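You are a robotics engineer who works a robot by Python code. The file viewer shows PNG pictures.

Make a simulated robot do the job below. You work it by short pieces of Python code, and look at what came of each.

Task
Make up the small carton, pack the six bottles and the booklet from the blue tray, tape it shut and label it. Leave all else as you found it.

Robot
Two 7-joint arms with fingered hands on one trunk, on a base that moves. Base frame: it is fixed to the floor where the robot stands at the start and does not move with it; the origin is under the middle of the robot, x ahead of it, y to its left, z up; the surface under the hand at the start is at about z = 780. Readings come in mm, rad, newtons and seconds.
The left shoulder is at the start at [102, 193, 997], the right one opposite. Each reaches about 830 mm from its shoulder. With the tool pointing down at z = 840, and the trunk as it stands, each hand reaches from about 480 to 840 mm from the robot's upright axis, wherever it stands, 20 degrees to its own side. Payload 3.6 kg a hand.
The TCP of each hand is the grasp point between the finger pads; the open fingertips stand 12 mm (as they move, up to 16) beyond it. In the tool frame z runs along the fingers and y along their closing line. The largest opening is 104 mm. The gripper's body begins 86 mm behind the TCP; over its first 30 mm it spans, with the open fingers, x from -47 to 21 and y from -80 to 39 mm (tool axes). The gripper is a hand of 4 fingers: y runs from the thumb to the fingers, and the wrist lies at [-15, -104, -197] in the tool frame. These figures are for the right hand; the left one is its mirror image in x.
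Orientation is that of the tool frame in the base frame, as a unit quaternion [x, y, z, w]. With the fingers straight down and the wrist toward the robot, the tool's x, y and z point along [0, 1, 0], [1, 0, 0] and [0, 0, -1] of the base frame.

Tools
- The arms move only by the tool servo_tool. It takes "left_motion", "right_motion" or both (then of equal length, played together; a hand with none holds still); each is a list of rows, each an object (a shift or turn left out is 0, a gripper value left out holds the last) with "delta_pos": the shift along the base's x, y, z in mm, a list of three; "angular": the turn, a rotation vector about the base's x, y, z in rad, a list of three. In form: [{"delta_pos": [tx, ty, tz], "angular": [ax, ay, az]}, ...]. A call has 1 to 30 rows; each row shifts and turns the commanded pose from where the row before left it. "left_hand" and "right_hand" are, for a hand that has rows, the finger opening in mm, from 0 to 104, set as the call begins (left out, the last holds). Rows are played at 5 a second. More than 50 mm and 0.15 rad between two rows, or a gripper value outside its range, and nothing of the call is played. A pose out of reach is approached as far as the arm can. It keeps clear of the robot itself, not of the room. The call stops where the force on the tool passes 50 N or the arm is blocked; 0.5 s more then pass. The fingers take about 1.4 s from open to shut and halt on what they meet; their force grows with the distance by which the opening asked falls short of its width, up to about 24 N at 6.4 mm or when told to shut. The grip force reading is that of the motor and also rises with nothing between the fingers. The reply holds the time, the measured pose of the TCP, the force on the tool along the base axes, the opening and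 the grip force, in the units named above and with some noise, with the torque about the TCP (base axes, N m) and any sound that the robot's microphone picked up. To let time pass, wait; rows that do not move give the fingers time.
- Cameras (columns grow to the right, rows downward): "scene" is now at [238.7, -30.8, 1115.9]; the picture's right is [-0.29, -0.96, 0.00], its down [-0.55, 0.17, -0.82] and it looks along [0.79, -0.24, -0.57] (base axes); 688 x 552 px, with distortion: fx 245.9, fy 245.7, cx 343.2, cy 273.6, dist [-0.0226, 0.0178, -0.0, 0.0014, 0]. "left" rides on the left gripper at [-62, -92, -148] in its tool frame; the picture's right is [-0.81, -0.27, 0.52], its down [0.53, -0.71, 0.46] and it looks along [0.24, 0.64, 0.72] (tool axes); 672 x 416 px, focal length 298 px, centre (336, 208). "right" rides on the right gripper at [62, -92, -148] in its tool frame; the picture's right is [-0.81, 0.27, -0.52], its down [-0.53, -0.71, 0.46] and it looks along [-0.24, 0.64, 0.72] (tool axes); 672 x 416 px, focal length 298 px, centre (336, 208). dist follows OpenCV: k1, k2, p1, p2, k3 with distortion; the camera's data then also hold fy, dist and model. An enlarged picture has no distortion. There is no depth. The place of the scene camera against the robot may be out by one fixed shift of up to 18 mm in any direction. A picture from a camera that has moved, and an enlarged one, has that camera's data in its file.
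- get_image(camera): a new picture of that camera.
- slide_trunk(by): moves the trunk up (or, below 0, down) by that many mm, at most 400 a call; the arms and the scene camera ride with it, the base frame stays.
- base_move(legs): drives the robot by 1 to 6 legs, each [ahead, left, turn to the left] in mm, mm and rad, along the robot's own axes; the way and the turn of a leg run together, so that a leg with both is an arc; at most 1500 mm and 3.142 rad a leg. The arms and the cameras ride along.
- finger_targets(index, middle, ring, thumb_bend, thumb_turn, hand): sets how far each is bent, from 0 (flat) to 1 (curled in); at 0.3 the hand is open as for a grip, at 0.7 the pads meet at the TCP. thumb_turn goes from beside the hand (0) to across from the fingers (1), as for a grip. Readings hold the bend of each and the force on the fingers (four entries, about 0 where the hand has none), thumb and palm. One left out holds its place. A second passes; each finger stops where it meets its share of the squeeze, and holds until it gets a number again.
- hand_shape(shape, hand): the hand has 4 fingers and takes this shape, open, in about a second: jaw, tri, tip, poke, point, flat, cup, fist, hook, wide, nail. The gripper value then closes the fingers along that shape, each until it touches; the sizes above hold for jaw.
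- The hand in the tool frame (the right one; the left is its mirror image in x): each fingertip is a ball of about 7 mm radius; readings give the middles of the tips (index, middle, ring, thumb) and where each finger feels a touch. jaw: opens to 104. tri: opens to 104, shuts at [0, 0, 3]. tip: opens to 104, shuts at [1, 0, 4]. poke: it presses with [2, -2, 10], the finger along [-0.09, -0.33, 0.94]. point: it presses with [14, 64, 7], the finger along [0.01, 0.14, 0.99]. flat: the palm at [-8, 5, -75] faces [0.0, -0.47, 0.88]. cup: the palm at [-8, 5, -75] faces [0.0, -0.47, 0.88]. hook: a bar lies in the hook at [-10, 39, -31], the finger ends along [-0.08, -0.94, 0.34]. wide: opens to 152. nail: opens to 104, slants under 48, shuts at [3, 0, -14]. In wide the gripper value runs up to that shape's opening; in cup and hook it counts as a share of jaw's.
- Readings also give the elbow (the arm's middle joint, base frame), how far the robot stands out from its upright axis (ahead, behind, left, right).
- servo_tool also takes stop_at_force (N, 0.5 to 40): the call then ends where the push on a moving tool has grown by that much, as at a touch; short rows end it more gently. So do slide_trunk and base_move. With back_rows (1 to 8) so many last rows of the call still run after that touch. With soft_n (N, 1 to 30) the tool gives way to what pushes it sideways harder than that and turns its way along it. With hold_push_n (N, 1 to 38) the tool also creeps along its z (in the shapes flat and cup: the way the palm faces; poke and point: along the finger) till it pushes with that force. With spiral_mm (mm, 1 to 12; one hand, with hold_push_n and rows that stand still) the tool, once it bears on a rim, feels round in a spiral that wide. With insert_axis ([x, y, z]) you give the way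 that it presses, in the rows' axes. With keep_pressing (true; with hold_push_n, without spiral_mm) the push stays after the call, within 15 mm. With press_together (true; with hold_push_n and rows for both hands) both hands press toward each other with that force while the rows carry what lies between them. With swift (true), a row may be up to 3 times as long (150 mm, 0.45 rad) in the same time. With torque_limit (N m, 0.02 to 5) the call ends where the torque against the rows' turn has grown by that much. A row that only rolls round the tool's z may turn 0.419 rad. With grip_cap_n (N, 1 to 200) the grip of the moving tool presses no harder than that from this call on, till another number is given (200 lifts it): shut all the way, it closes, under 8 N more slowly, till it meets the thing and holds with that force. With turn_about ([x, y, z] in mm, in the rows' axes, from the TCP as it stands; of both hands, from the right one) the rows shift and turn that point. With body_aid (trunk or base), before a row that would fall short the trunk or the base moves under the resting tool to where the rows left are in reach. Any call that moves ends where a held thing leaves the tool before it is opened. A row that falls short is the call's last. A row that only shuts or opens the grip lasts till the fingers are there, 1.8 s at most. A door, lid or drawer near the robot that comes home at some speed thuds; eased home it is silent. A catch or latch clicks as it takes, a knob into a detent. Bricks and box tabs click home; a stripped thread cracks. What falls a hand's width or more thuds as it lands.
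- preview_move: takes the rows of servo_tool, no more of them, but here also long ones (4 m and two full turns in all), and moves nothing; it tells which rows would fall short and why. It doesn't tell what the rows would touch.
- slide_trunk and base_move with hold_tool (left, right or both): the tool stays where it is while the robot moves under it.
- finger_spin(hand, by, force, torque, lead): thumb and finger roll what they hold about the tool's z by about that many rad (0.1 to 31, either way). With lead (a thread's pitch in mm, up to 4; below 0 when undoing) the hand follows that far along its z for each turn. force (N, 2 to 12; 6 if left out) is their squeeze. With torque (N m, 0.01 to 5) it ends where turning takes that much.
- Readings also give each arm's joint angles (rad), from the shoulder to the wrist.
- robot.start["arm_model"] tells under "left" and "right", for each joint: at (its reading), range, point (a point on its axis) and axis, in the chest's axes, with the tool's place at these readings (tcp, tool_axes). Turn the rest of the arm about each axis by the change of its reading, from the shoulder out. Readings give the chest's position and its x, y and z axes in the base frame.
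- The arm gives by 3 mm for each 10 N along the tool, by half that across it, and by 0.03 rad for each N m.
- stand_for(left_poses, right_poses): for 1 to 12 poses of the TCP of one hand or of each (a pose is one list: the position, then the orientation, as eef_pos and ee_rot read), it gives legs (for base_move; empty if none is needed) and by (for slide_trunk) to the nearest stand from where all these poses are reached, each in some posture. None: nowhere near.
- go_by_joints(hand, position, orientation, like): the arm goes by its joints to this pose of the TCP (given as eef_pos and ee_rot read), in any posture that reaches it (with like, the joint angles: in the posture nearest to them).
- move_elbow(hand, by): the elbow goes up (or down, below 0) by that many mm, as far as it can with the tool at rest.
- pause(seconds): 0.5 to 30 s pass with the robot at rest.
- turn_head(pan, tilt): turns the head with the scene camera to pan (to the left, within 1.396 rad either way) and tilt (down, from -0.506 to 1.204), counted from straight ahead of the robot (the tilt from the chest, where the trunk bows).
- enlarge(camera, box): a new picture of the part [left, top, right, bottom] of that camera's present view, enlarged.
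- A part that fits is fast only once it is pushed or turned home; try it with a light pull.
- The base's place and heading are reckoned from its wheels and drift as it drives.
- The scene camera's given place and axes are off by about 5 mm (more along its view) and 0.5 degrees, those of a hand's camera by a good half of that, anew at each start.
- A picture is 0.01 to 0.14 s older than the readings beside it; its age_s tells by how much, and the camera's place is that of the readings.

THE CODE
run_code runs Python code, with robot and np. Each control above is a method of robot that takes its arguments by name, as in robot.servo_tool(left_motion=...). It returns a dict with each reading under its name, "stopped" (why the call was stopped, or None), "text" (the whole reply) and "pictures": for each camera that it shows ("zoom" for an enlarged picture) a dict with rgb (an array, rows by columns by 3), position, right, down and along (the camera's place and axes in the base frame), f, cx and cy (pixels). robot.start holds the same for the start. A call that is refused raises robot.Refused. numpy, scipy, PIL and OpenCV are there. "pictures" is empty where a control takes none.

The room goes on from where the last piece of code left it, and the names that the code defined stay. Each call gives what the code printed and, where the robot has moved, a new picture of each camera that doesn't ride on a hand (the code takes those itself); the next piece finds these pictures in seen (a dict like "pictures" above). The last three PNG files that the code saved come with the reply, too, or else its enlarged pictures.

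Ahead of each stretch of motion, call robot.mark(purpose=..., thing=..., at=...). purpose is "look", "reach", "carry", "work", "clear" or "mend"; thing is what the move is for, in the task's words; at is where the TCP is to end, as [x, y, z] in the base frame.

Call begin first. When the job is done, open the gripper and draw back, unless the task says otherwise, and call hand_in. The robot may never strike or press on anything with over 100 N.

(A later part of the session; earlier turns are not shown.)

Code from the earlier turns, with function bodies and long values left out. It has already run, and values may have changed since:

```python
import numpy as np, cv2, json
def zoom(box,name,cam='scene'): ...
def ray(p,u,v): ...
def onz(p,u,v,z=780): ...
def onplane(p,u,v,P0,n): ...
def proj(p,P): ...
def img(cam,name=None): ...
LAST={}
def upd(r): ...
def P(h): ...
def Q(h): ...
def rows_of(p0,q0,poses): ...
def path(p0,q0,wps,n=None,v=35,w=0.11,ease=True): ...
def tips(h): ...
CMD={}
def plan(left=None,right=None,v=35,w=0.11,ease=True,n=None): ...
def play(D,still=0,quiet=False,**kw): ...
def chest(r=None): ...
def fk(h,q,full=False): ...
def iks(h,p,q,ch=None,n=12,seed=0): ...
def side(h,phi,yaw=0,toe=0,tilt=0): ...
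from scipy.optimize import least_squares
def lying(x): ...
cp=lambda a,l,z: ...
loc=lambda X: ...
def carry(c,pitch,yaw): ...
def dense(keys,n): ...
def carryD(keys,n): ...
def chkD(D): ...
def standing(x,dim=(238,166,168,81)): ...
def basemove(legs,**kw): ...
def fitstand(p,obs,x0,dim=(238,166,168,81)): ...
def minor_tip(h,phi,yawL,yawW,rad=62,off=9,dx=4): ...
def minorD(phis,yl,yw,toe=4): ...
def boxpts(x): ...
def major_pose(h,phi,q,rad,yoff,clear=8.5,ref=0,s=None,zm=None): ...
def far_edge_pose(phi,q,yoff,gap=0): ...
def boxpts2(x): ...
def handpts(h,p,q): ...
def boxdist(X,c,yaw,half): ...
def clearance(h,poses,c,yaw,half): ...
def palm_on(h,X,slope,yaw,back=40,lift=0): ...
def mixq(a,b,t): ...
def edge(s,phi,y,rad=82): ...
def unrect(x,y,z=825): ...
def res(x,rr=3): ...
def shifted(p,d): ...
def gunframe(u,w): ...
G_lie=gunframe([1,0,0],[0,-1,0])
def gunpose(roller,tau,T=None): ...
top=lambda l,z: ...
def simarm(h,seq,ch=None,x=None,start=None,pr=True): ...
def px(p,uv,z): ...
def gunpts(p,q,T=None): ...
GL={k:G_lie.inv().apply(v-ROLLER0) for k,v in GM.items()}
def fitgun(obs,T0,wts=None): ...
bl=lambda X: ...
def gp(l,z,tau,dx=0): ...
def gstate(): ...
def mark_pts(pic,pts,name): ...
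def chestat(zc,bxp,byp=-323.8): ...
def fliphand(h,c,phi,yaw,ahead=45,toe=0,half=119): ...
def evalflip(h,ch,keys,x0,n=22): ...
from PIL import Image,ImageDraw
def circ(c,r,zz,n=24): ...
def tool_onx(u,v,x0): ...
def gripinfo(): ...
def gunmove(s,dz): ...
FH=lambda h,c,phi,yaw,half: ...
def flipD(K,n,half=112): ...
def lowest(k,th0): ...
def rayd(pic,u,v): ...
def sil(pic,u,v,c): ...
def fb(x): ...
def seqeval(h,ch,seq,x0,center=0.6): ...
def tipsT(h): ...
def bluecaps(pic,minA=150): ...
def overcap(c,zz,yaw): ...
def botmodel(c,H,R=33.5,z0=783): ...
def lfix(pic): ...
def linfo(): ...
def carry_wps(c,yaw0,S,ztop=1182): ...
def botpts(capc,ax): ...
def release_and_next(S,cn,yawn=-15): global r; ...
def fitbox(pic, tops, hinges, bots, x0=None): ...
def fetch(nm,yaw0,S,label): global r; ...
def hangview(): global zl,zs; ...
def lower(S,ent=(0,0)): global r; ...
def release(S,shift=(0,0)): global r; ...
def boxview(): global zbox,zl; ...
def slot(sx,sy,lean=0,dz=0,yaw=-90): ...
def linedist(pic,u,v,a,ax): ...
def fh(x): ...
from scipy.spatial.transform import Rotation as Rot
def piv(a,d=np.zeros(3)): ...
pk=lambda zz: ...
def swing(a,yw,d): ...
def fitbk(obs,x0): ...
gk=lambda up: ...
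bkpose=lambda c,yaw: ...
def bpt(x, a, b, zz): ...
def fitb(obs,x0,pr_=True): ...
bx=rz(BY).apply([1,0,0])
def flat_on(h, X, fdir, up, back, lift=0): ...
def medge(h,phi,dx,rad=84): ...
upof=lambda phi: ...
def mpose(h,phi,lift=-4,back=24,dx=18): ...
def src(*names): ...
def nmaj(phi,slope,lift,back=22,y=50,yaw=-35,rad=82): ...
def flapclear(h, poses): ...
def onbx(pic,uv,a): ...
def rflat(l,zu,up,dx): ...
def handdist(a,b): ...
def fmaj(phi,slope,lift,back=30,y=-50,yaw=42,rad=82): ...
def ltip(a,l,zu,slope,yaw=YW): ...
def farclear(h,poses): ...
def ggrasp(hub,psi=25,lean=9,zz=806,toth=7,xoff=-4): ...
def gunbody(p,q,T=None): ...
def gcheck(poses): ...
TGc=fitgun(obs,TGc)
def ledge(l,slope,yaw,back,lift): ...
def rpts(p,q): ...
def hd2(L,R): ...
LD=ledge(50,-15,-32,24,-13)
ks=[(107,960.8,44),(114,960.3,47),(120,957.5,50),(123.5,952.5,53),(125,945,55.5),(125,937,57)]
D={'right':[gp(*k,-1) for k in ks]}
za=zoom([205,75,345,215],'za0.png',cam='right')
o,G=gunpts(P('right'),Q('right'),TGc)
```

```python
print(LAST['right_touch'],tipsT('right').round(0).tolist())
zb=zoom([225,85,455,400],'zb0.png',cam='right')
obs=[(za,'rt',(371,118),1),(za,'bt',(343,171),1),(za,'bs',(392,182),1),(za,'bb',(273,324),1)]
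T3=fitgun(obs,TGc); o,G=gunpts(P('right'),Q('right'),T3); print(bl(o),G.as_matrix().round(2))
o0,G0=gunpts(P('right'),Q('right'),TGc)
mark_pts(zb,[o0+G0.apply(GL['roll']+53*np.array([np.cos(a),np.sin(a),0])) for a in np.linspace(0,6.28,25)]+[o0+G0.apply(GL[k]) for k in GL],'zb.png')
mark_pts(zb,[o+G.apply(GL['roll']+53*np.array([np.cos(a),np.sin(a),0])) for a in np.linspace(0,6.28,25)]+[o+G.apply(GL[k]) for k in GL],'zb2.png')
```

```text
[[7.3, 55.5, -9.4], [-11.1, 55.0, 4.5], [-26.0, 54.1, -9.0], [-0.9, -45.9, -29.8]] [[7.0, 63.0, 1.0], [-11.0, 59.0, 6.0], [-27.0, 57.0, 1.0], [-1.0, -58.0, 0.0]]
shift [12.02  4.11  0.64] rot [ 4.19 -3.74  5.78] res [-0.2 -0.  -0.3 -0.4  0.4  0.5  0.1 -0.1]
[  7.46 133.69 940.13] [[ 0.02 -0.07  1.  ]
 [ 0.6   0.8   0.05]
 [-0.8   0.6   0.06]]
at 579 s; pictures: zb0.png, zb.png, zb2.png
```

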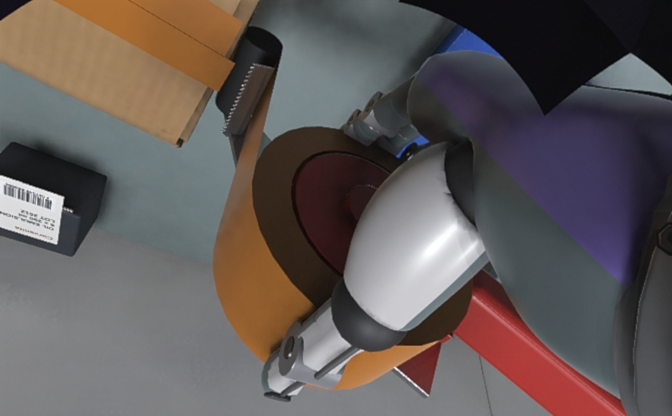

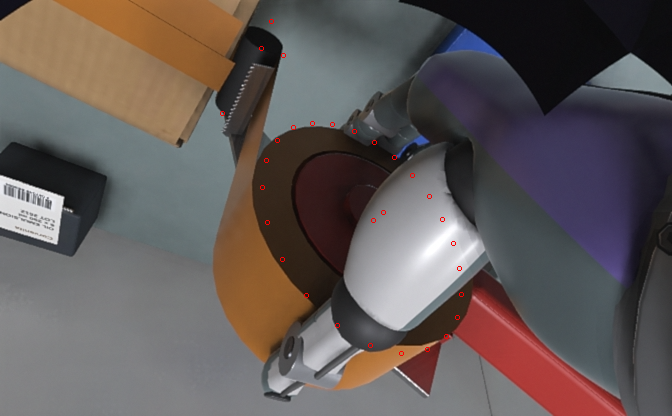

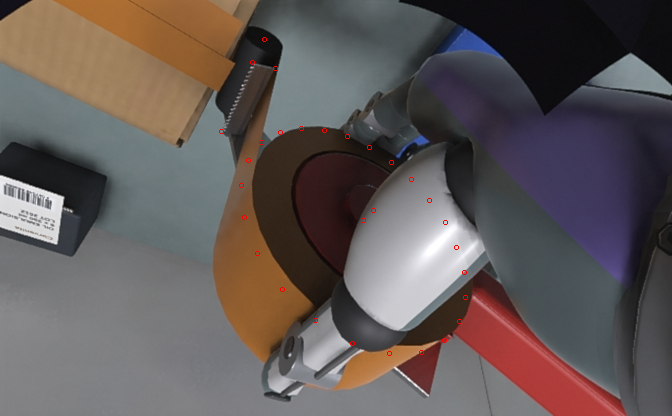

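```python
def fitgun2(obs,rim,T0):
    p,q=P('right'),Q('right');o0,G0_=gunpts(p,q,T0)
    def f(x):
        G=Rot.from_rotvec(x[3:])*G0_;o=o0+x[:3];out=[]
        for pic,k,uv,wt in obs:
            X=o+G.apply(GL[k]);d=(X-pic['position'])@pic['along'];out+=list(wt*(proj(pic,X)-uv)*d/pic['f'])
        c=o+G.apply(GL['roll']);n=G.apply([0,0,1])
        for pic,uv in rim:
            out.append(0.6*(np.linalg.norm(onplane(pic,uv[0],uv[1],c,n)-c)-53.5))
        c0=o0+G0_.apply(GL['roll'])
        return np.r_[out,(c-c0)*0.1,x[3:]*1.0]
    s=least_squares(f,np.zeros(6));x=s.x;G=Rot.from_rotvec(x[3:])*G0_;o=o0+x[:3]
    print('shift',x[:3],'rot',np.degrees(x[3:]),'roll shift',o+G.apply(GL['roll'])-o0-G0_.apply(GL['roll']),'res',s.fun[:-6].round(1))
    return (G.inv().apply(p-o),G.inv()*q)
rim=[(zb,uv) for uv in[(252.5,185),(268,145),(320,127),(300,283),(471,300),(445,338),(400,346),(270,244)]]
T3=fitgun2(obs,rim,TGc); o,G=gunpts(P('right'),Q('right'),T3); print(bl(o),G.as_matrix().round(2),[bl(o+G.apply([0,0,s])).round(1) for s in(-26,26)])
mark_pts(zb,[o+G.apply(GL['roll']+53*np.array([np.cos(a),np.sin(a),0])) for a in np.linspace(0,6.28,25)]+[o+G.apply(GL[k]) for k in GL],'zb2.png')
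for uv,zz in[((376,0),946),((340,75),946),((255,227),946),((190,350),946),((304,170),950),((265,233),950),((322,78),950),((283,155),950)]: print(uv,bl(onz(za,*uv,zz)).round(1))
```

```text
shift [12.83  3.25  0.19] rot [ 1.69 -4.81  5.07] roll shift [-1.61 -2.09 -0.06] res [-0.9 -0.1  0.4 -0.3  0.7  0.4  0.1  0.1  0.2 -0.4  0.1 -0.4  0.1 -0.1  0.2  0.1]
[  8.31 132.87 939.69] [[ 0.04 -0.07  1.  ]
 [ 0.57  0.82  0.04]
 [-0.82  0.56  0.08]] [array([-17.5, 130.7, 937.7]), array([ 34.2, 135. , 941.6])]
(376, 0) [-47.8 118.2 946. ]
(340, 75) [-27.7 119.7 946. ]
(255, 227) [ 23.8 120.5 946. ]
(190, 350) [ 77.4 122.4 946. ]
(304, 170) [ -2.5 123.5 950. ]
(265, 233) [ 20.9 123.3 950. ]
(322, 78) [-26.6 116.5 950. ]
(283, 155) [ -3.  117.5 950. ]
at 579 s; pictures: zb2.png
```

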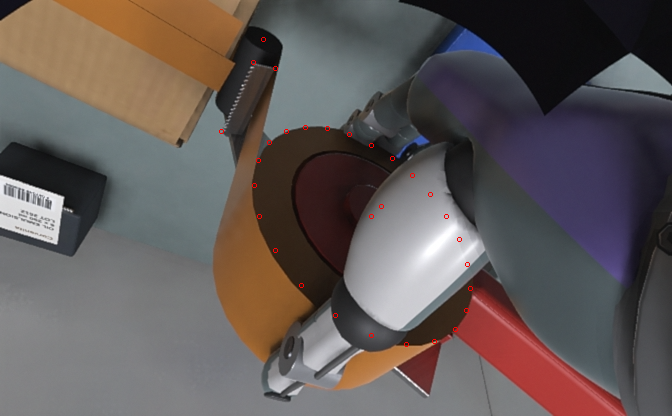

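```python
TGold=TGc; TGc=T3
e=gp(131,926,56,1)
d=path(*CMD['right'],[gp(132,937,56,3),e],n=6,ease=False)
for p,q in d: print(bl(gunpts(p,q,TGc)[0]).round(1),end=' ')
chkD({'right':d})
r=play({'right':d},quiet=True); gstate()
za=zoom([205,75,345,215],'za0.png',cam='right')
o,G=gunpts(P('right'),Q('right'),TGc)
mark_pts(za,[o+G.apply(GL[k]) for k in GL]+[top(120,946)+a*bx for a in(-60,-40,-20,0,20,40,60,83)],'za.png')
```

```text
[ 11.2 130.6 937.3] [  9.7 131.6 937.2] [  7.6 132.1 937.2] [  4.9 132.1 937.1] [  2.8 131.9 935.8] [  1. 131. 926.] True every row is in reach
roller [  0.3 133.5 927.4] tau 56.0 lean -0.0 Fgun(box) [-0.8  0.4  0.1] T [-0.13, 0.03, 0.01] Fleft [-4.6 -0.3  9.5] ffR [25.8, 15.8, 4.6, 0.0, 39.9, 0.1]
at 580 s; pictures: scene, za0.png, za.png
```

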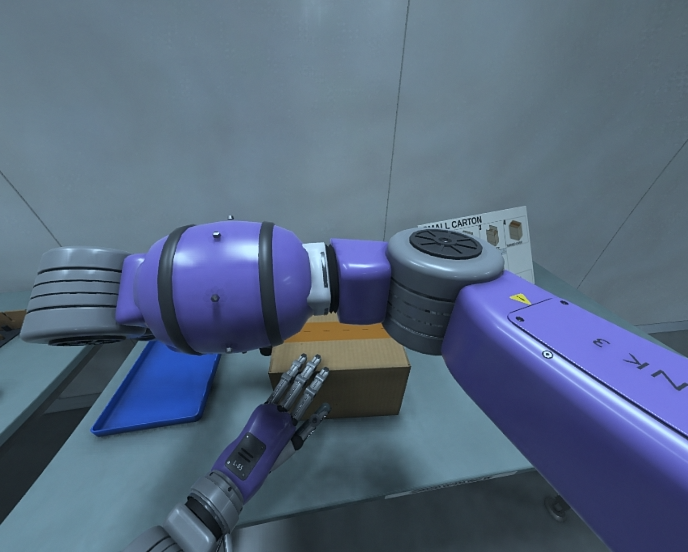

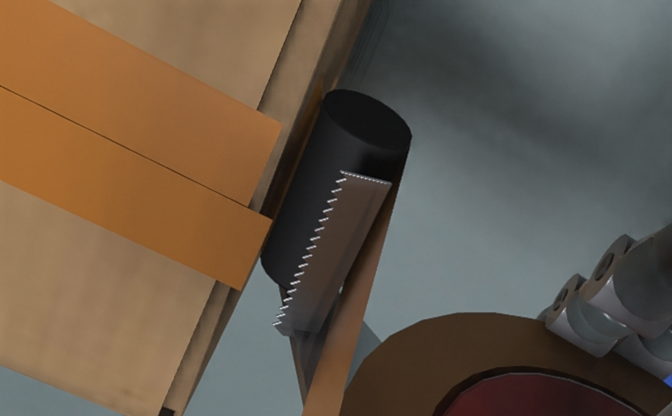

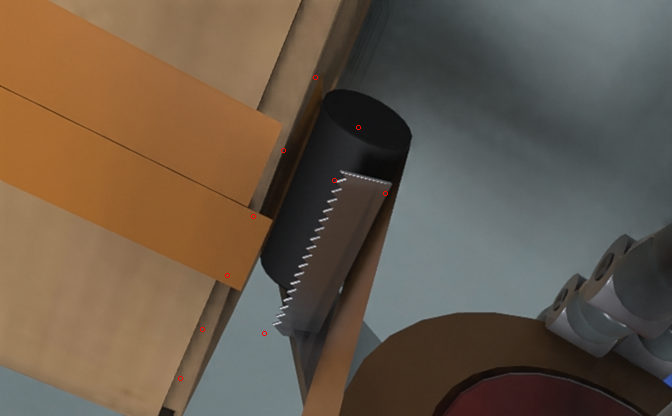

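```python
ks=[(128.5,925,56),(128,920,56),(128,913,56),(128,906,56)]
r=play({'right':[gp(*k,0) for k in ks]},quiet=True); gstate()
za=zoom([205,75,345,215],'za0.png',cam='right'); z=zoom([225,270,425,425],'z.png')
```

```text
roller [ -1.2 131.2 905.4] tau 55.9 lean 0.2 Fgun(box) [-0.1  1.8  0.8] T [0.01, 0.01, 0.03] Fleft [-5.4  0.2  6.8] ffR [25.8, 16.2, 5.7, 0.0, 41.9, 0.0]
at 582 s; pictures: scene, za0.png, z.png
```

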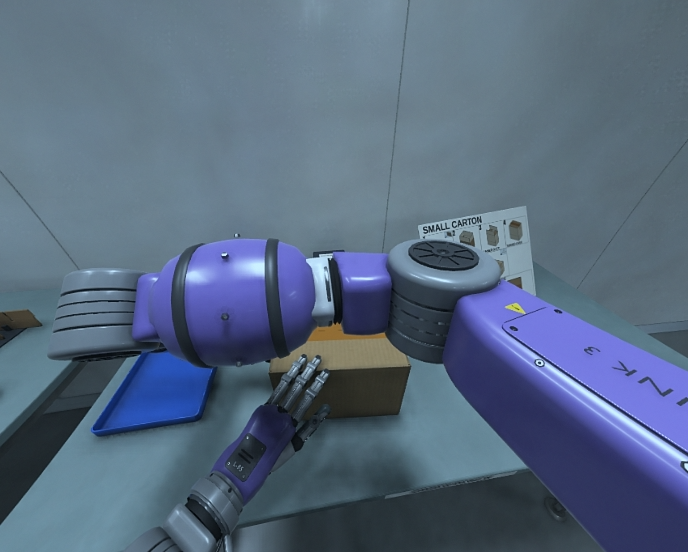

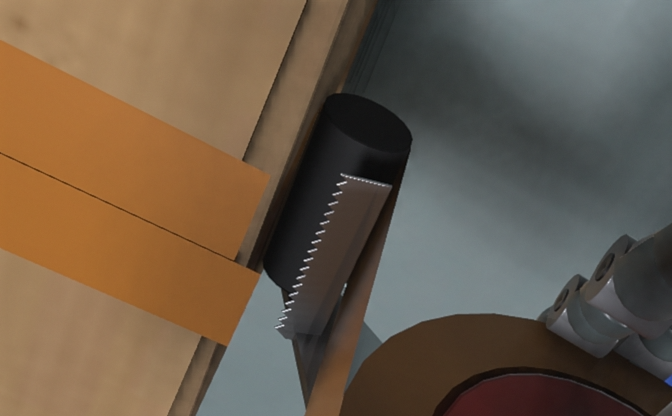

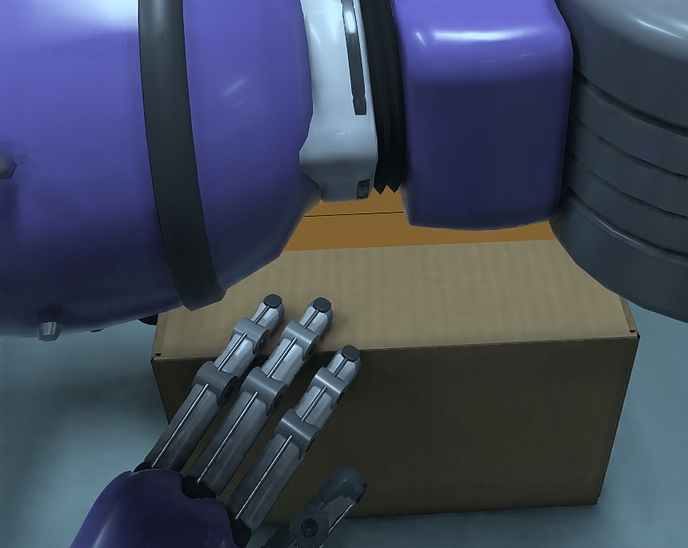

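```python
ks=[(125.5,905,56),(125.3,900,56),(125.3,893,56),(125.3,887,56)]
r=play({'right':[gp(*k,0) for k in ks]},quiet=True); gstate()
za=zoom([205,75,345,215],'za0.png',cam='right'); z=zoom([225,270,425,425],'z.png')
def wallclear(l,z_,t):
    p,q=gp(l,z_,t); B=gunbody(p,q)
    roll=[X for X,r_ in B if r_==0]
    o,G=gunpts(p,q,TGc); c=bl(o+G.apply([-45.5,112.8,0]))
    th=bl(p+q.apply([0,-58,0]))
    return dict(roll=round(np.hypot(max(c[1]-121,0),max(c[2]-951,0))-54,1),blade=bl(o+G.apply([-22.8,15,0])).round(0).tolist(),thumb=th.round(0).tolist())
for k in[(127,887,45),(127,887,38),(127,887,32),(127,880,34),(127,876,34)]: print(k,wallclear(*k))
```

```text
>> heard: rip
roller [ -0.4 129.2 887.1] tau 55.5 lean 0.4 Fgun(box) [-0.5  3.9  1.6] T [0.18, 0.01, -0.03] Fleft [-7.2  0.8  5.9] ffR [26.5, 16.2, 5.6, 0.0, 43.1, 0.1]
(127, 887, 45) {'roll': np.float64(17.9), 'blade': [0.0, 121.0, 914.0], 'thumb': [14.0, 151.0, 1047.0]}
(127, 887, 38) {'roll': np.float64(12.1), 'blade': [-0.0, 118.0, 913.0], 'thumb': [14.0, 132.0, 1049.0]}
(127, 887, 32) {'roll': np.float64(8.0), 'blade': [-0.0, 116.0, 912.0], 'thumb': [14.0, 115.0, 1048.0]}
(127, 880, 34) {'roll': np.float64(3.3), 'blade': [-0.0, 116.0, 905.0], 'thumb': [14.0, 120.0, 1042.0]}
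(127, 876, 34) {'roll': np.float64(-0.0), 'blade': [-0.0, 116.0, 901.0], 'thumb': [14.0, 120.0, 1038.0]}
at 584 s; pictures: scene, za0.png, z.png
```

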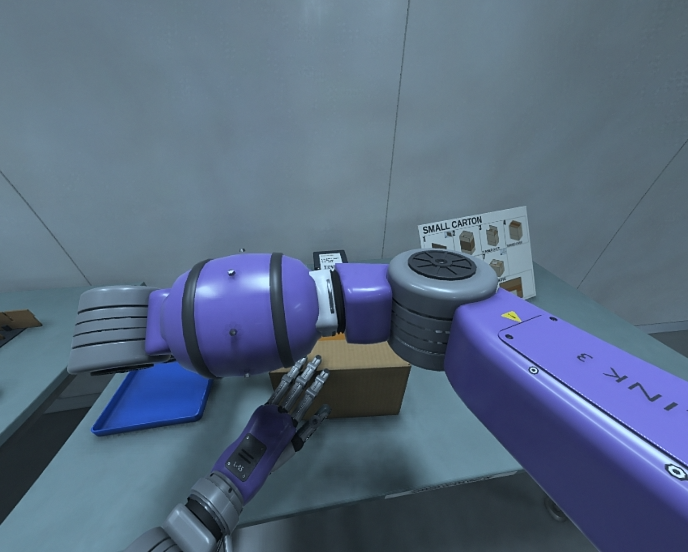

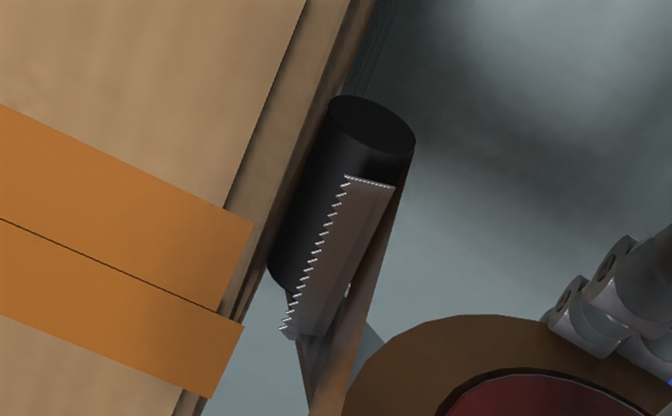

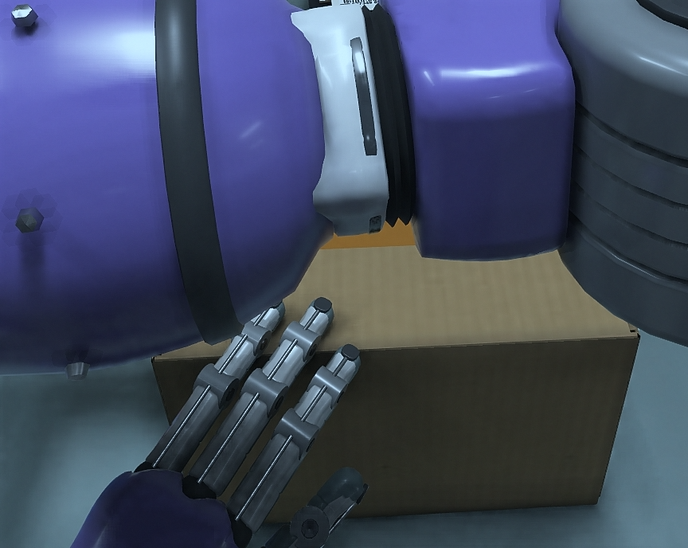

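```python
robot.mark(purpose="work",thing="tape gun, cutting the tape",at=[float(a) for a in gp(127,882,33)[0]])
ks=[(125.8,887,53),(126.2,887,48),(126.5,887,43),(126.8,887,38.5),(127,886.5,35),(127.3,885,33),(127.5,882.5,33)]
D={'right':[gp(*k,0) for k in ks]}; chkD(D)
r=play(D,quiet=True); gstate(); print(LAST['right_touch'])
za=zoom([205,75,345,215],'za0.png',cam='right'); pr=img('right','r.png')
```

```text
True every row is in reach
  >> heard: snap
roller [ -1.  130.2 883.9] tau 32.5 lean 0.2 Fgun(box) [-0.8  4.1  3.1] T [0.12, 0.08, -0.07] Fleft [-5.5 -0.7  6.8] ffR [26.4, 16.2, 5.8, 0.0, 43.0, 0.0]
[[5.7, 55.8, -8.4], [-12.5, 56.7, 4.3], [-26.7, 54.4, -8.4], [0.1, -46.3, -29.4]]
at 586 s; pictures: scene, za0.png, r.png
```

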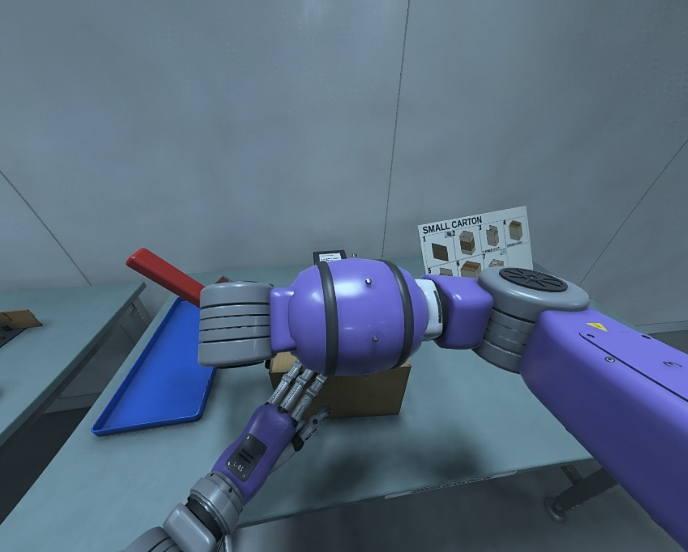

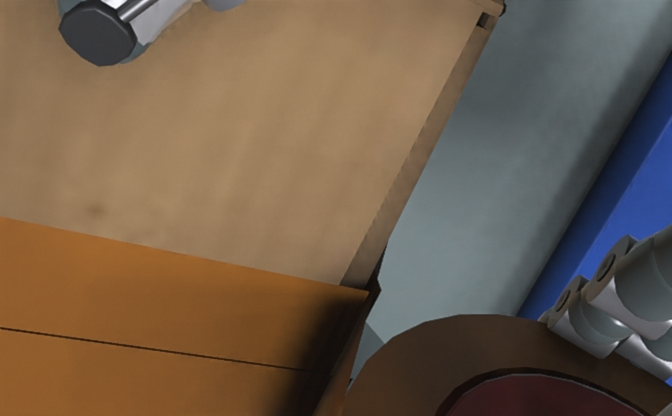

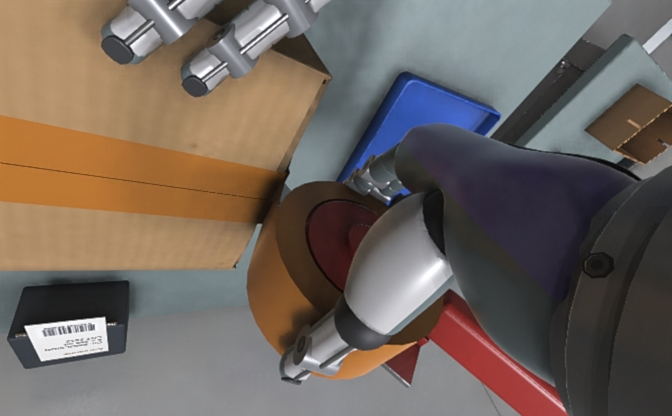

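```python
zl=zoom([0,270,150,375],'zl.png',cam='right')
# put-back pose: gun flat at its original place
Gb=G_lie; ob=np.array([563.5,-745,838.])-Gb.apply(GL['roll'])
PB=(ob+Gb.apply(TGc[0]),Gb*TGc[1]); print(PB[0],PB[1].as_matrix().round(2))
W=[gp(150,890,37),gp(154,965,36),gp(120,1000,31),gp(0,1003,16),gp(-150,985,-2)]
m=W[-1][1]
W+=[(np.array([560,-650,985.]),mixq(m,PB[1],0.4)),(np.array([555,-720,900.]),mixq(m,PB[1],0.82)),(PB[0]+np.array([0,0,22]),PB[1])]
R_,n,D=plan(right=W,v=32,w=0.09); print(n); DB=D
gcheck(D['right'][::2]+D['right'][-1:])
print(robot.preview_move(right_motion=rows_of(*CMD['right'],W))['text'])
```

```text
[ 563.79 -738.45  813.7 ] [[-0.44  0.88  0.19]
 [ 0.89  0.41  0.18]
 [ 0.08  0.25 -0.97]]
40
roller [ -0. 144. 885.] minz 873 maxx 632 box 12 cam [ 465. -274. 1084.]
roller [  0. 153. 935.] minz 923 maxx 632 box 21 cam [ 466. -260. 1136.]
roller [ -0. 138. 992.] minz 980 maxx 631 box 34 cam [ 465. -287. 1188.]
roller [   0.   90. 1001.] minz 989 maxx 629 box 39 cam [ 461. -354. 1186.]
roller [   0.   38. 1002.] minz 990 maxx 627 box 40 cam [ 458. -426. 1174.]
roller [   0.  -14. 1003.] minz 991 maxx 624 box 41 cam [ 455. -496. 1160.]
roller [  0. -72. 999.] minz 987 maxx 622 box 37 cam [ 452. -570. 1139.]
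roller [   1. -125.  991.] minz 979 maxx 620 box 29 cam [ 449. -637. 1113.]
roller [  -2. -157.  982.] minz 969 maxx 615 box 37 cam [ 442. -677. 1089.]
roller [ -10. -177.  969.] minz 953 maxx 625 box 47 cam [ 426. -694. 1072.]
roller [ -17. -192.  952.] minz 933 maxx 641 box 56 cam [ 412. -704. 1052.]
roller [ -21. -204.  935.] minz 913 maxx 654 box 65 cam [ 400. -711. 1033.]
roller [ -23. -214.  921.] minz 896 maxx 665 box 74 cam [ 392. -715. 1018.]
roller [ -22. -224.  912.] minz 884 maxx 672 box 84 cam [ 387. -719. 1010.]
roller [ -18. -234.  907.] minz 876 maxx 676 box 94 cam [ 385. -723. 1006.]
roller [ -13. -245.  902.] minz 869 maxx 675 box 105 cam [ 386. -726. 1004.]
roller [  -6. -255.  896.] minz 861 maxx 670 box 117 cam [ 389. -730. 1002.]
roller [   3. -266.  886.] minz 849 maxx 661 box 129 cam [ 396. -735.  997.]
roller [  15. -277.  868.] minz 831 maxx 650 box 142 cam [ 407. -740.  985.]
roller [  32. -288.  843.] minz 805 maxx 639 box 155 cam [ 423. -746.  965.]
roller [  36. -290.  836.] minz 798 maxx 636 box 158 cam [ 427. -747.  960.]
every row is in reach
right fingertips at the last pose, as now bent (base frame): [[617.0, -705.0, 852.0], [621.0, -721.0, 845.0], [626.0, -738.0, 847.0], [514.0, -759.0, 819.0]]
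at 586 s; pictures: scene, zl.png
```

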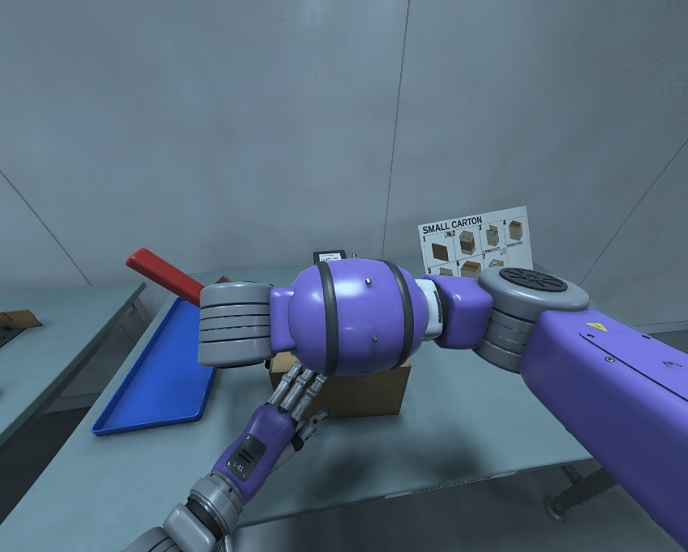

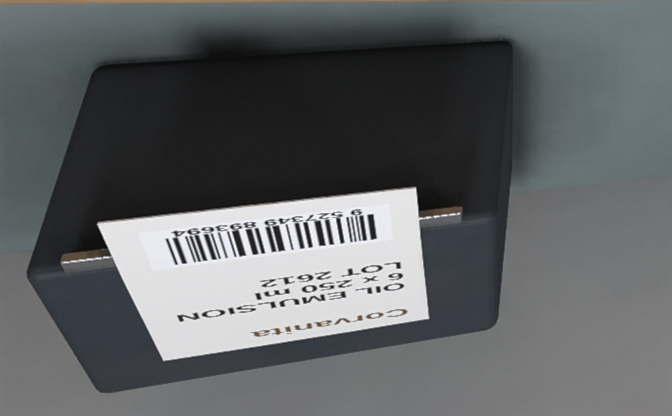

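```python
robot.mark(purpose="carry",thing="tape gun, back to its place",at=[float(a) for a in PB[0]])
d=DB['right']
r=play({'right':d[:17]},quiet=True); gstate(); print(LAST['right_touch'])
za=zoom([205,75,345,215],'za0.png',cam='right'); pr=img('right','r.png'); z=zoom([255,290,425,425],'z.png')
```

```text
roller [  -1.3 -156.3  982.5] tau -3.6 lean 1.9 Fgun(box) [ 0.1 -0.1 -0.2] T [-0.03, 0.04, 0.02] Fleft [-3.2 -0.7  9.4] ffR [24.2, 15.7, 5.5, 0.0, 41.9, 0.0]
[[7.5, 56.5, -7.9], [-10.8, 56.2, 3.4], [-26.4, 53.2, -8.3], [0.7, -46.5, -27.8]]
at 590 s; pictures: scene, za0.png, r.png, z.png
```

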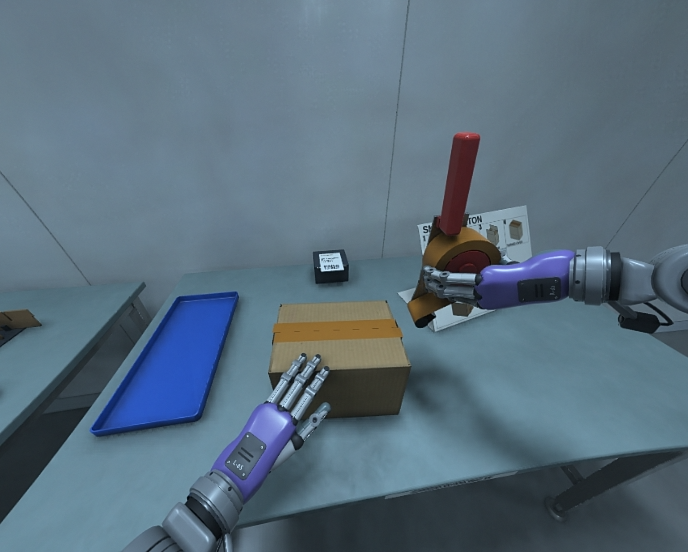

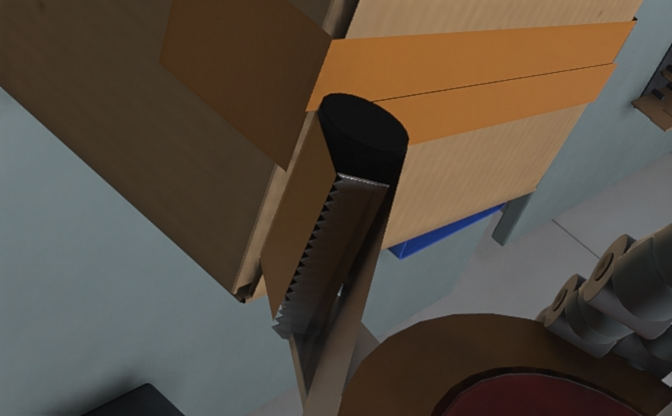

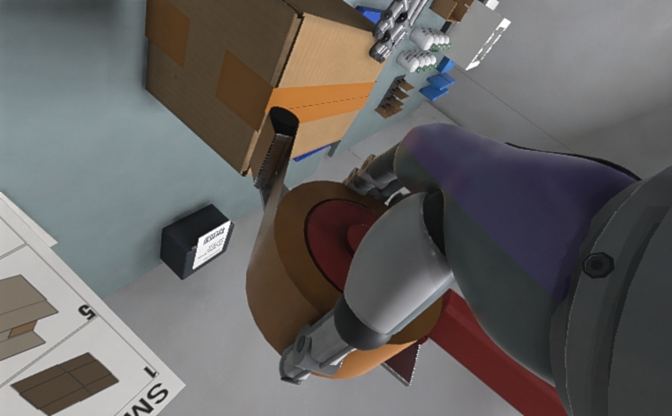

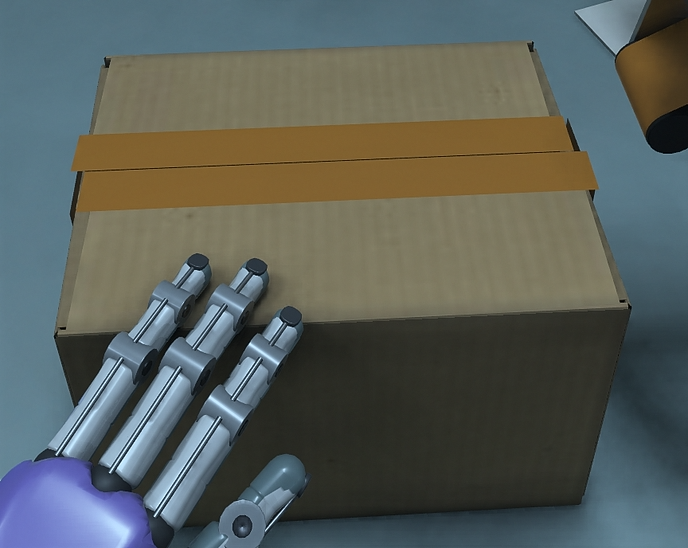

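```python
r=play({'right':d[17:]},quiet=True); gripinfo()
za=zoom([205,75,345,215],'za0.png',cam='right'); zg=zoom([440,300,580,400],'zg0.png')
o,G=gunpts(P('right'),Q('right'),TGc)
mark_pts(za,[o+G.apply(GL[k]) for k in GL],'za.png'); mark_pts(zg,[o+G.apply(GL[k]) for k in GL],'zg.png')
```

```text
F [-0.6, 0.6, -3.9] T [0.04, 0.08, 0.03] ff [22.5, 14.8, 5.5, 0.0, 41.3, 0.1] gap 97.8 bend [0.28, 0.3, 0.32, 0.38, 0.96]
tips [[616.0, -705.0, 852.0], [621.0, -721.0, 847.0], [626.0, -738.0, 848.0], [513.0, -759.0, 820.0]] 
tips(tool) [[7.0, 63.0, 1.0], [-10.0, 59.0, 5.0], [-27.0, 57.0, 1.0], [2.0, -58.0, 2.0]] touch [[6.8, 54.8, -8.3], [-11.1, 56.3, 4.0], [-26.7, 54.7, -7.8], [1.4, -46.2, -27.0]]
at 595 s; pictures: scene, zg0.png, za.png, zg.png
```

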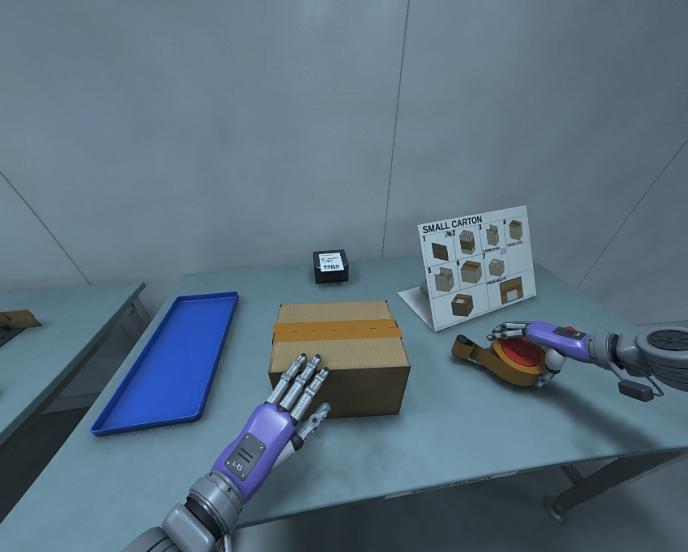

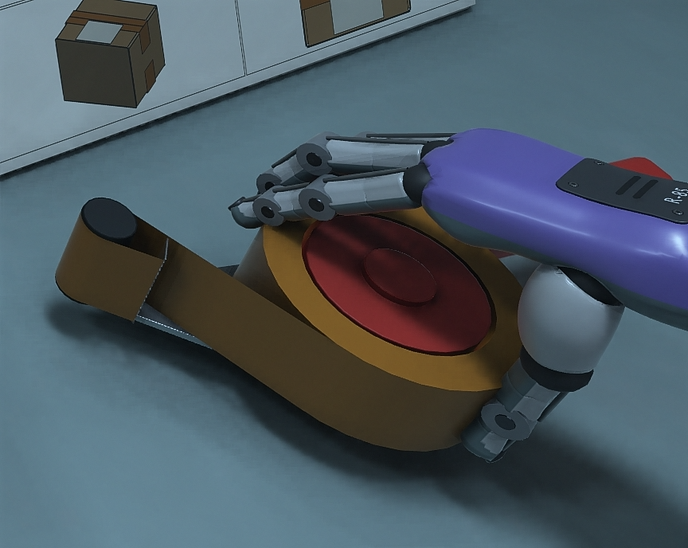

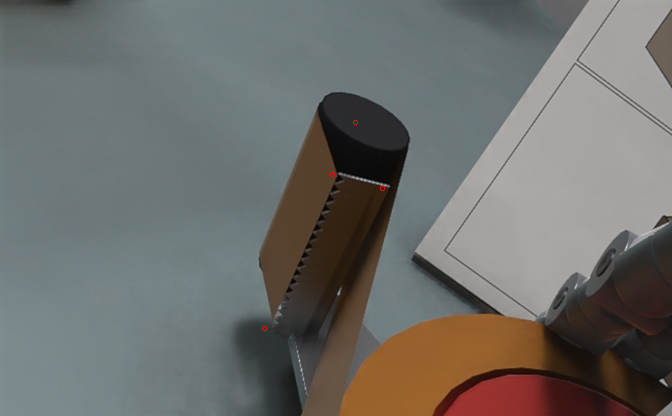

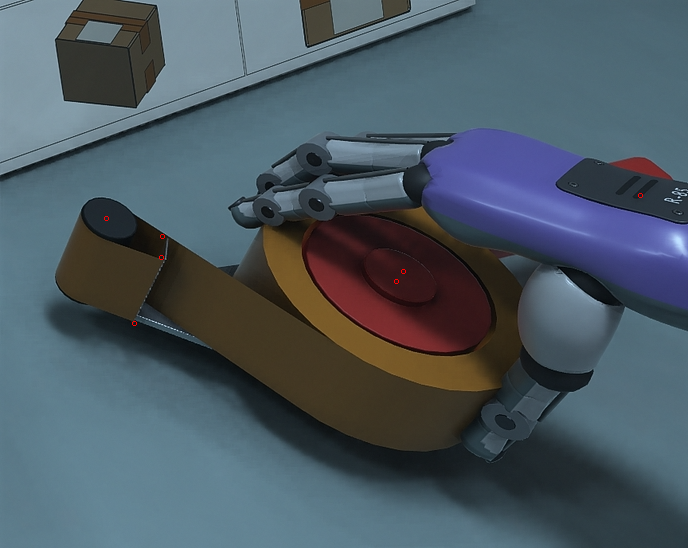

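```python
D={'right':[(PB[0]+np.array([0,0,dz]),PB[1]) for dz in(16,10,5,2,0,-2,-4,-6)]}
r=play(D,stop_at_force=3.5,quiet=True); gripinfo(); print(P('right'),PB[0],LAST['left_contact_force'])
zg=zoom([440,300,580,400],'zg0.png')
```

```text
>> stopped in row 8 (right hand): the force on the tool changed by as much as was asked; the commanded pose now lies on the row's line, as far along as the tool got
F [-0.4, 0.3, -3.5] T [0.13, 0.05, 0.03] ff [22.6, 14.9, 5.5, 0.1, 41.3, 0.1] gap 97.8 bend [0.28, 0.3, 0.32, 0.38, 0.96]
tips [[616.0, -705.0, 830.0], [621.0, -721.0, 825.0], [626.0, -738.0, 827.0], [513.0, -757.0, 798.0]] 
tips(tool) [[7.0, 63.0, 1.0], [-10.0, 59.0, 4.0], [-28.0, 57.0, 0.0], [3.0, -57.0, 2.0]] touch [[6.8, 56.6, -8.0], [-11.3, 56.4, 4.0], [-27.5, 54.3, -8.4], [1.3, -46.2, -27.5]]
[ 563.9 -736.4  814.8] [ 563.79 -738.45  813.7 ] [-3.6, 0.8, 2.3]
at 597 s; pictures: scene, zg0.png
```

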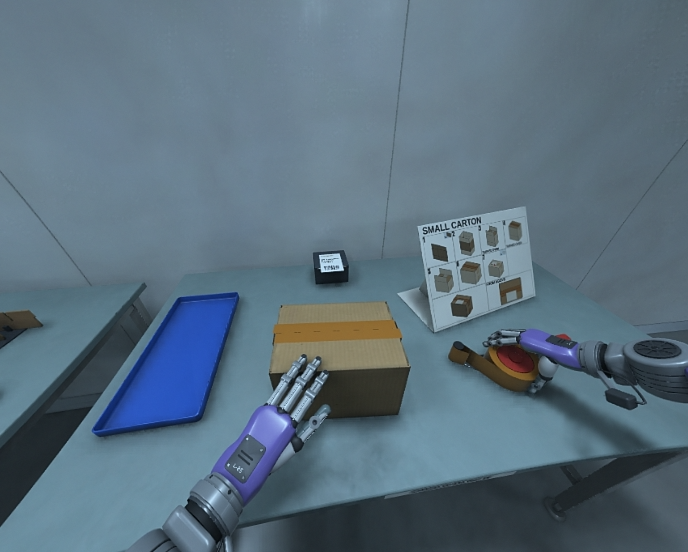

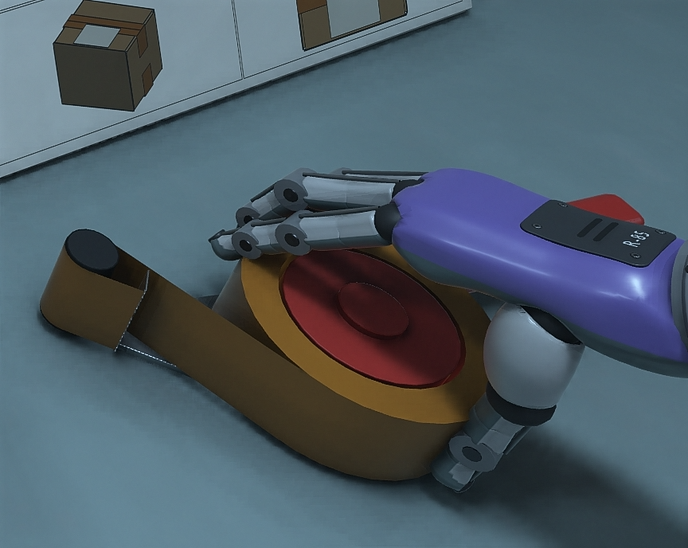

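```python
p0,q0=CMD['right']
robot.mark(purpose="clear",thing="tape gun",at=[float(a) for a in p0])
r=play({'right':[(p0+np.array([0,0,-3.5]),q0)]*2},quiet=True); print(LAST['right_contact_force'])
r=play({'right':[CMD['right']]*3},right_hand=140,quiet=True); gripinfo()
zg=zoom([440,300,580,400],'zg0.png'); zc=zoom([440,255,540,325],'card.png'); zs=zoom([305,243,357,290],'zs.png')
```

```text
[1.1, -0.3, 4.4]
F [-0.8, 0.0, -0.5] T [0.04, 0.01, -0.02] ff [0.0, 0.1, 0.1, 0.1, 0.0, 0.0] gap 140.6 bend [0.19, 0.2, 0.17, 0.0, 1.0]
tips [[627.0, -702.0, 844.0], [634.0, -717.0, 841.0], [641.0, -730.0, 843.0], [493.0, -771.0, 804.0]] 
tips(tool) [[6.0, 77.0, -9.0], [-11.0, 76.0, -7.0], [-26.0, 78.0, -11.0], [-0.0, -78.0, -9.0]] touch None
at 601 s; pictures: scene, zg0.png, card.png, zs.png
```

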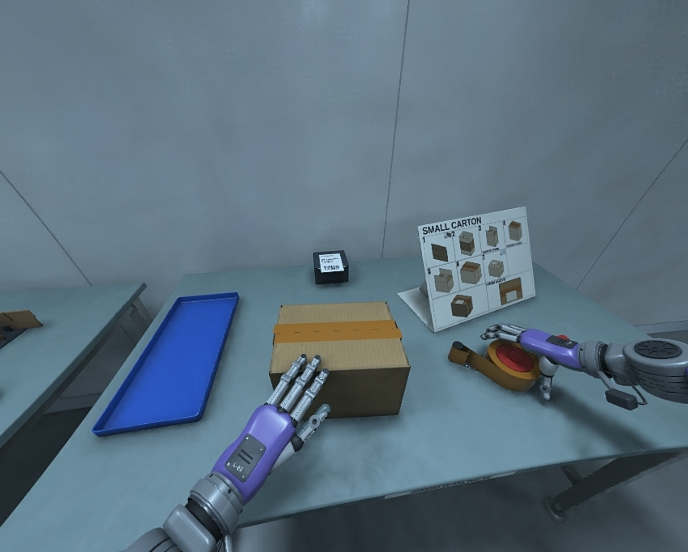

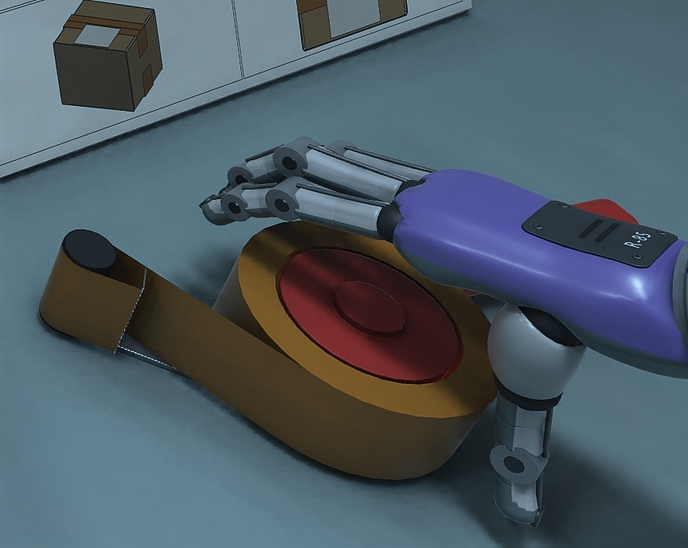

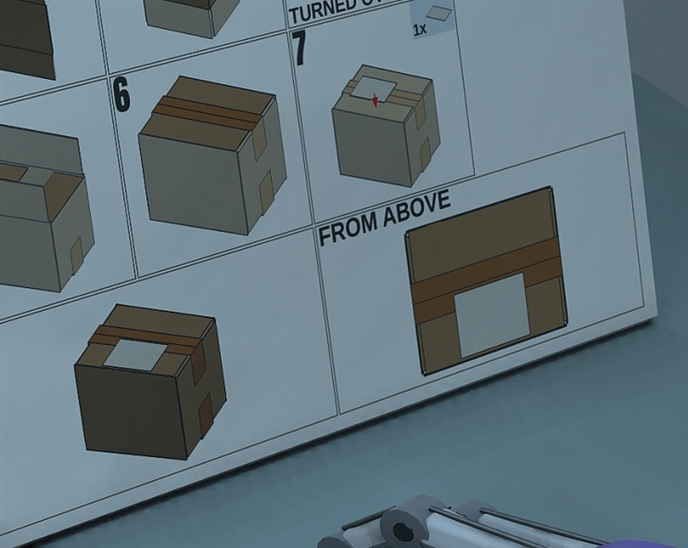

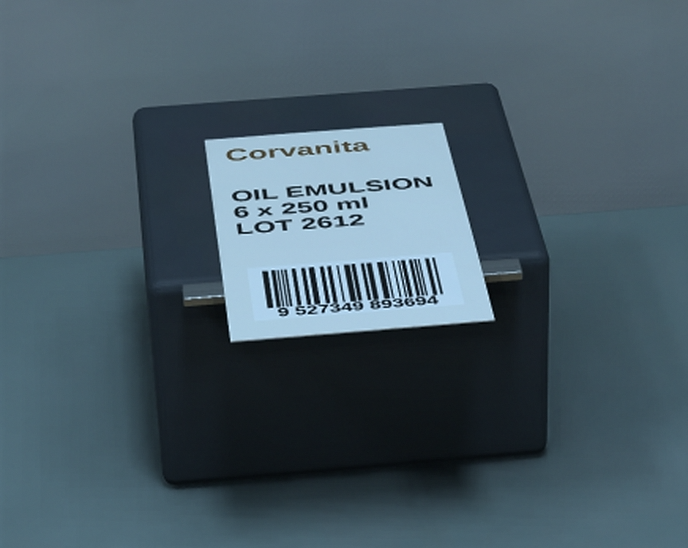

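```python
H=cv2.getPerspectiveTransform(np.float32([(405,232),(552,186),(568,324),(423,376)]),np.float32([(119,84),(-119,84),(-119,-84),(119,-84)]))
print(cv2.perspectiveTransform(np.float32([[(454,293),(523,273),(530,334),(461,358)]]),H).round(1))
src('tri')
LC={}
for k,a,b in[('FL',(231,342),(415,188)),('FR',(495,320),(98,222)),('RL',(205,140),(429,319)),('RR',(443,123),(163,360)),('barL',(183,300),(462,213)),('barR',(522,274),(61,262)),('botL',(168,484),(511,42)),('botR',(546,452),(97,66))]:
    o1,d1=ray(zs,*a); o2,d2=ray(zl,*b)
    A=np.c_[d1,-d2]; t=np.linalg.lstsq(A,o2-o1,rcond=None)[0]; X1,X2=o1+t[0]*d1,o2+t[1]*d2
    LC[k]=(X1+X2)/2; print(k,LC[k].round(1),np.linalg.norm(X1-X2).round(1),'| onz862',onz(zs,*a,862).round(0),onz(zl,*b,862).round(0))
print(onz(zs,168,484,780),onz(zs,546,452,780),onz(zl,511,42,780),onz(zl,97,66,780))
print(LAST['robot x, y, heading'],[ (k,LAST[k]) for k in LAST if 'stands' in k or 'trunk' in k or 'chest' in k])
```

```text
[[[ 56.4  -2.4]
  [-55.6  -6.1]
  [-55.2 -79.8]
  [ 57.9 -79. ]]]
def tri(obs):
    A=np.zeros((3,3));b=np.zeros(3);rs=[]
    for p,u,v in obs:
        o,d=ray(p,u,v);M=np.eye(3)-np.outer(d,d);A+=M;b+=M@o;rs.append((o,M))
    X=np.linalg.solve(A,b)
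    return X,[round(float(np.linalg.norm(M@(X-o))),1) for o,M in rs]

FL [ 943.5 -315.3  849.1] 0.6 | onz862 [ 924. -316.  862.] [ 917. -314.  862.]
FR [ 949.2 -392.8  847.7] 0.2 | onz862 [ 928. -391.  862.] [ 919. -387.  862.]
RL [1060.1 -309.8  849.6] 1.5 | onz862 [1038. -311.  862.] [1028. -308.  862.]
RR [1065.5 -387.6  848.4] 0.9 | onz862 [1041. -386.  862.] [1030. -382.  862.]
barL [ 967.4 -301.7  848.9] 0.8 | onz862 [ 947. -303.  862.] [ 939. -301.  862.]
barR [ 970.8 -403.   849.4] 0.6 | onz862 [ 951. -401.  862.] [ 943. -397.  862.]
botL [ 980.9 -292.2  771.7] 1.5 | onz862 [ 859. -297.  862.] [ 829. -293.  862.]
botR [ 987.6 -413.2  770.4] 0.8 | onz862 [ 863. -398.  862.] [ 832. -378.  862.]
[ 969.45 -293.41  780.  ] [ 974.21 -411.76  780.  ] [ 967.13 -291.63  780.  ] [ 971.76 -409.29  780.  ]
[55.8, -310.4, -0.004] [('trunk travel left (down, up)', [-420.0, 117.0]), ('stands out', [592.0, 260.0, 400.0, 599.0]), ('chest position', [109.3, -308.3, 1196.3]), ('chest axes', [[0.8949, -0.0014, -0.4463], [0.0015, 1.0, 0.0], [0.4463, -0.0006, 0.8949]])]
at 601 s; pictures: none, as the robot has not moved
```

```python
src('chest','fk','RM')
c,A=chest(); print(c,Rot.from_matrix(A).as_rotvec(),chestat(1196,55.8,-310.4)[0],Rot.from_matrix(chestat(1196,55.8,-310.4)[1]).as_rotvec())
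t,b,pts,axs=fk('right',np.array(LAST['right_joint angles']),True); print(c+A@t,P('right'),[(c+A@p).round(0) for p in pts],LAST['right_elbow'] if 'right_elbow' in LAST else [k for k in LAST])
```

```text
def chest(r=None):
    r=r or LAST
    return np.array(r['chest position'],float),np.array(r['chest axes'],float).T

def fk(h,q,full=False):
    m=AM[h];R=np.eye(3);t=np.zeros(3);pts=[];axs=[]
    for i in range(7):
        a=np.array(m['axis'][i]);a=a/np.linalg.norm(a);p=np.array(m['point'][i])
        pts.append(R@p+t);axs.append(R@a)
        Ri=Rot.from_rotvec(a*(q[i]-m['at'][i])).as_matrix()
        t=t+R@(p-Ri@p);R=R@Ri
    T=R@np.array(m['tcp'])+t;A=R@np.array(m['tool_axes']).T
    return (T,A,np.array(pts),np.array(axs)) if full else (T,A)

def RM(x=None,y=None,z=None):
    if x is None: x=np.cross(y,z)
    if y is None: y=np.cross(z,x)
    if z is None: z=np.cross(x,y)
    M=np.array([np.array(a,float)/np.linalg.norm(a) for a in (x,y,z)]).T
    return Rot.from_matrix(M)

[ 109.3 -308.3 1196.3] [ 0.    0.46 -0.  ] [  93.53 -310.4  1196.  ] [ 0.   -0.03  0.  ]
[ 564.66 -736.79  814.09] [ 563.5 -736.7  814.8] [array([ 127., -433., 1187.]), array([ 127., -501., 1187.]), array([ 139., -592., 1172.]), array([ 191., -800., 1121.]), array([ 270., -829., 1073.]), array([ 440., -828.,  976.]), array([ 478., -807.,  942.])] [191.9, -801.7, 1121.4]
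at 601 s; pictures: none, as the robot has not moved
```

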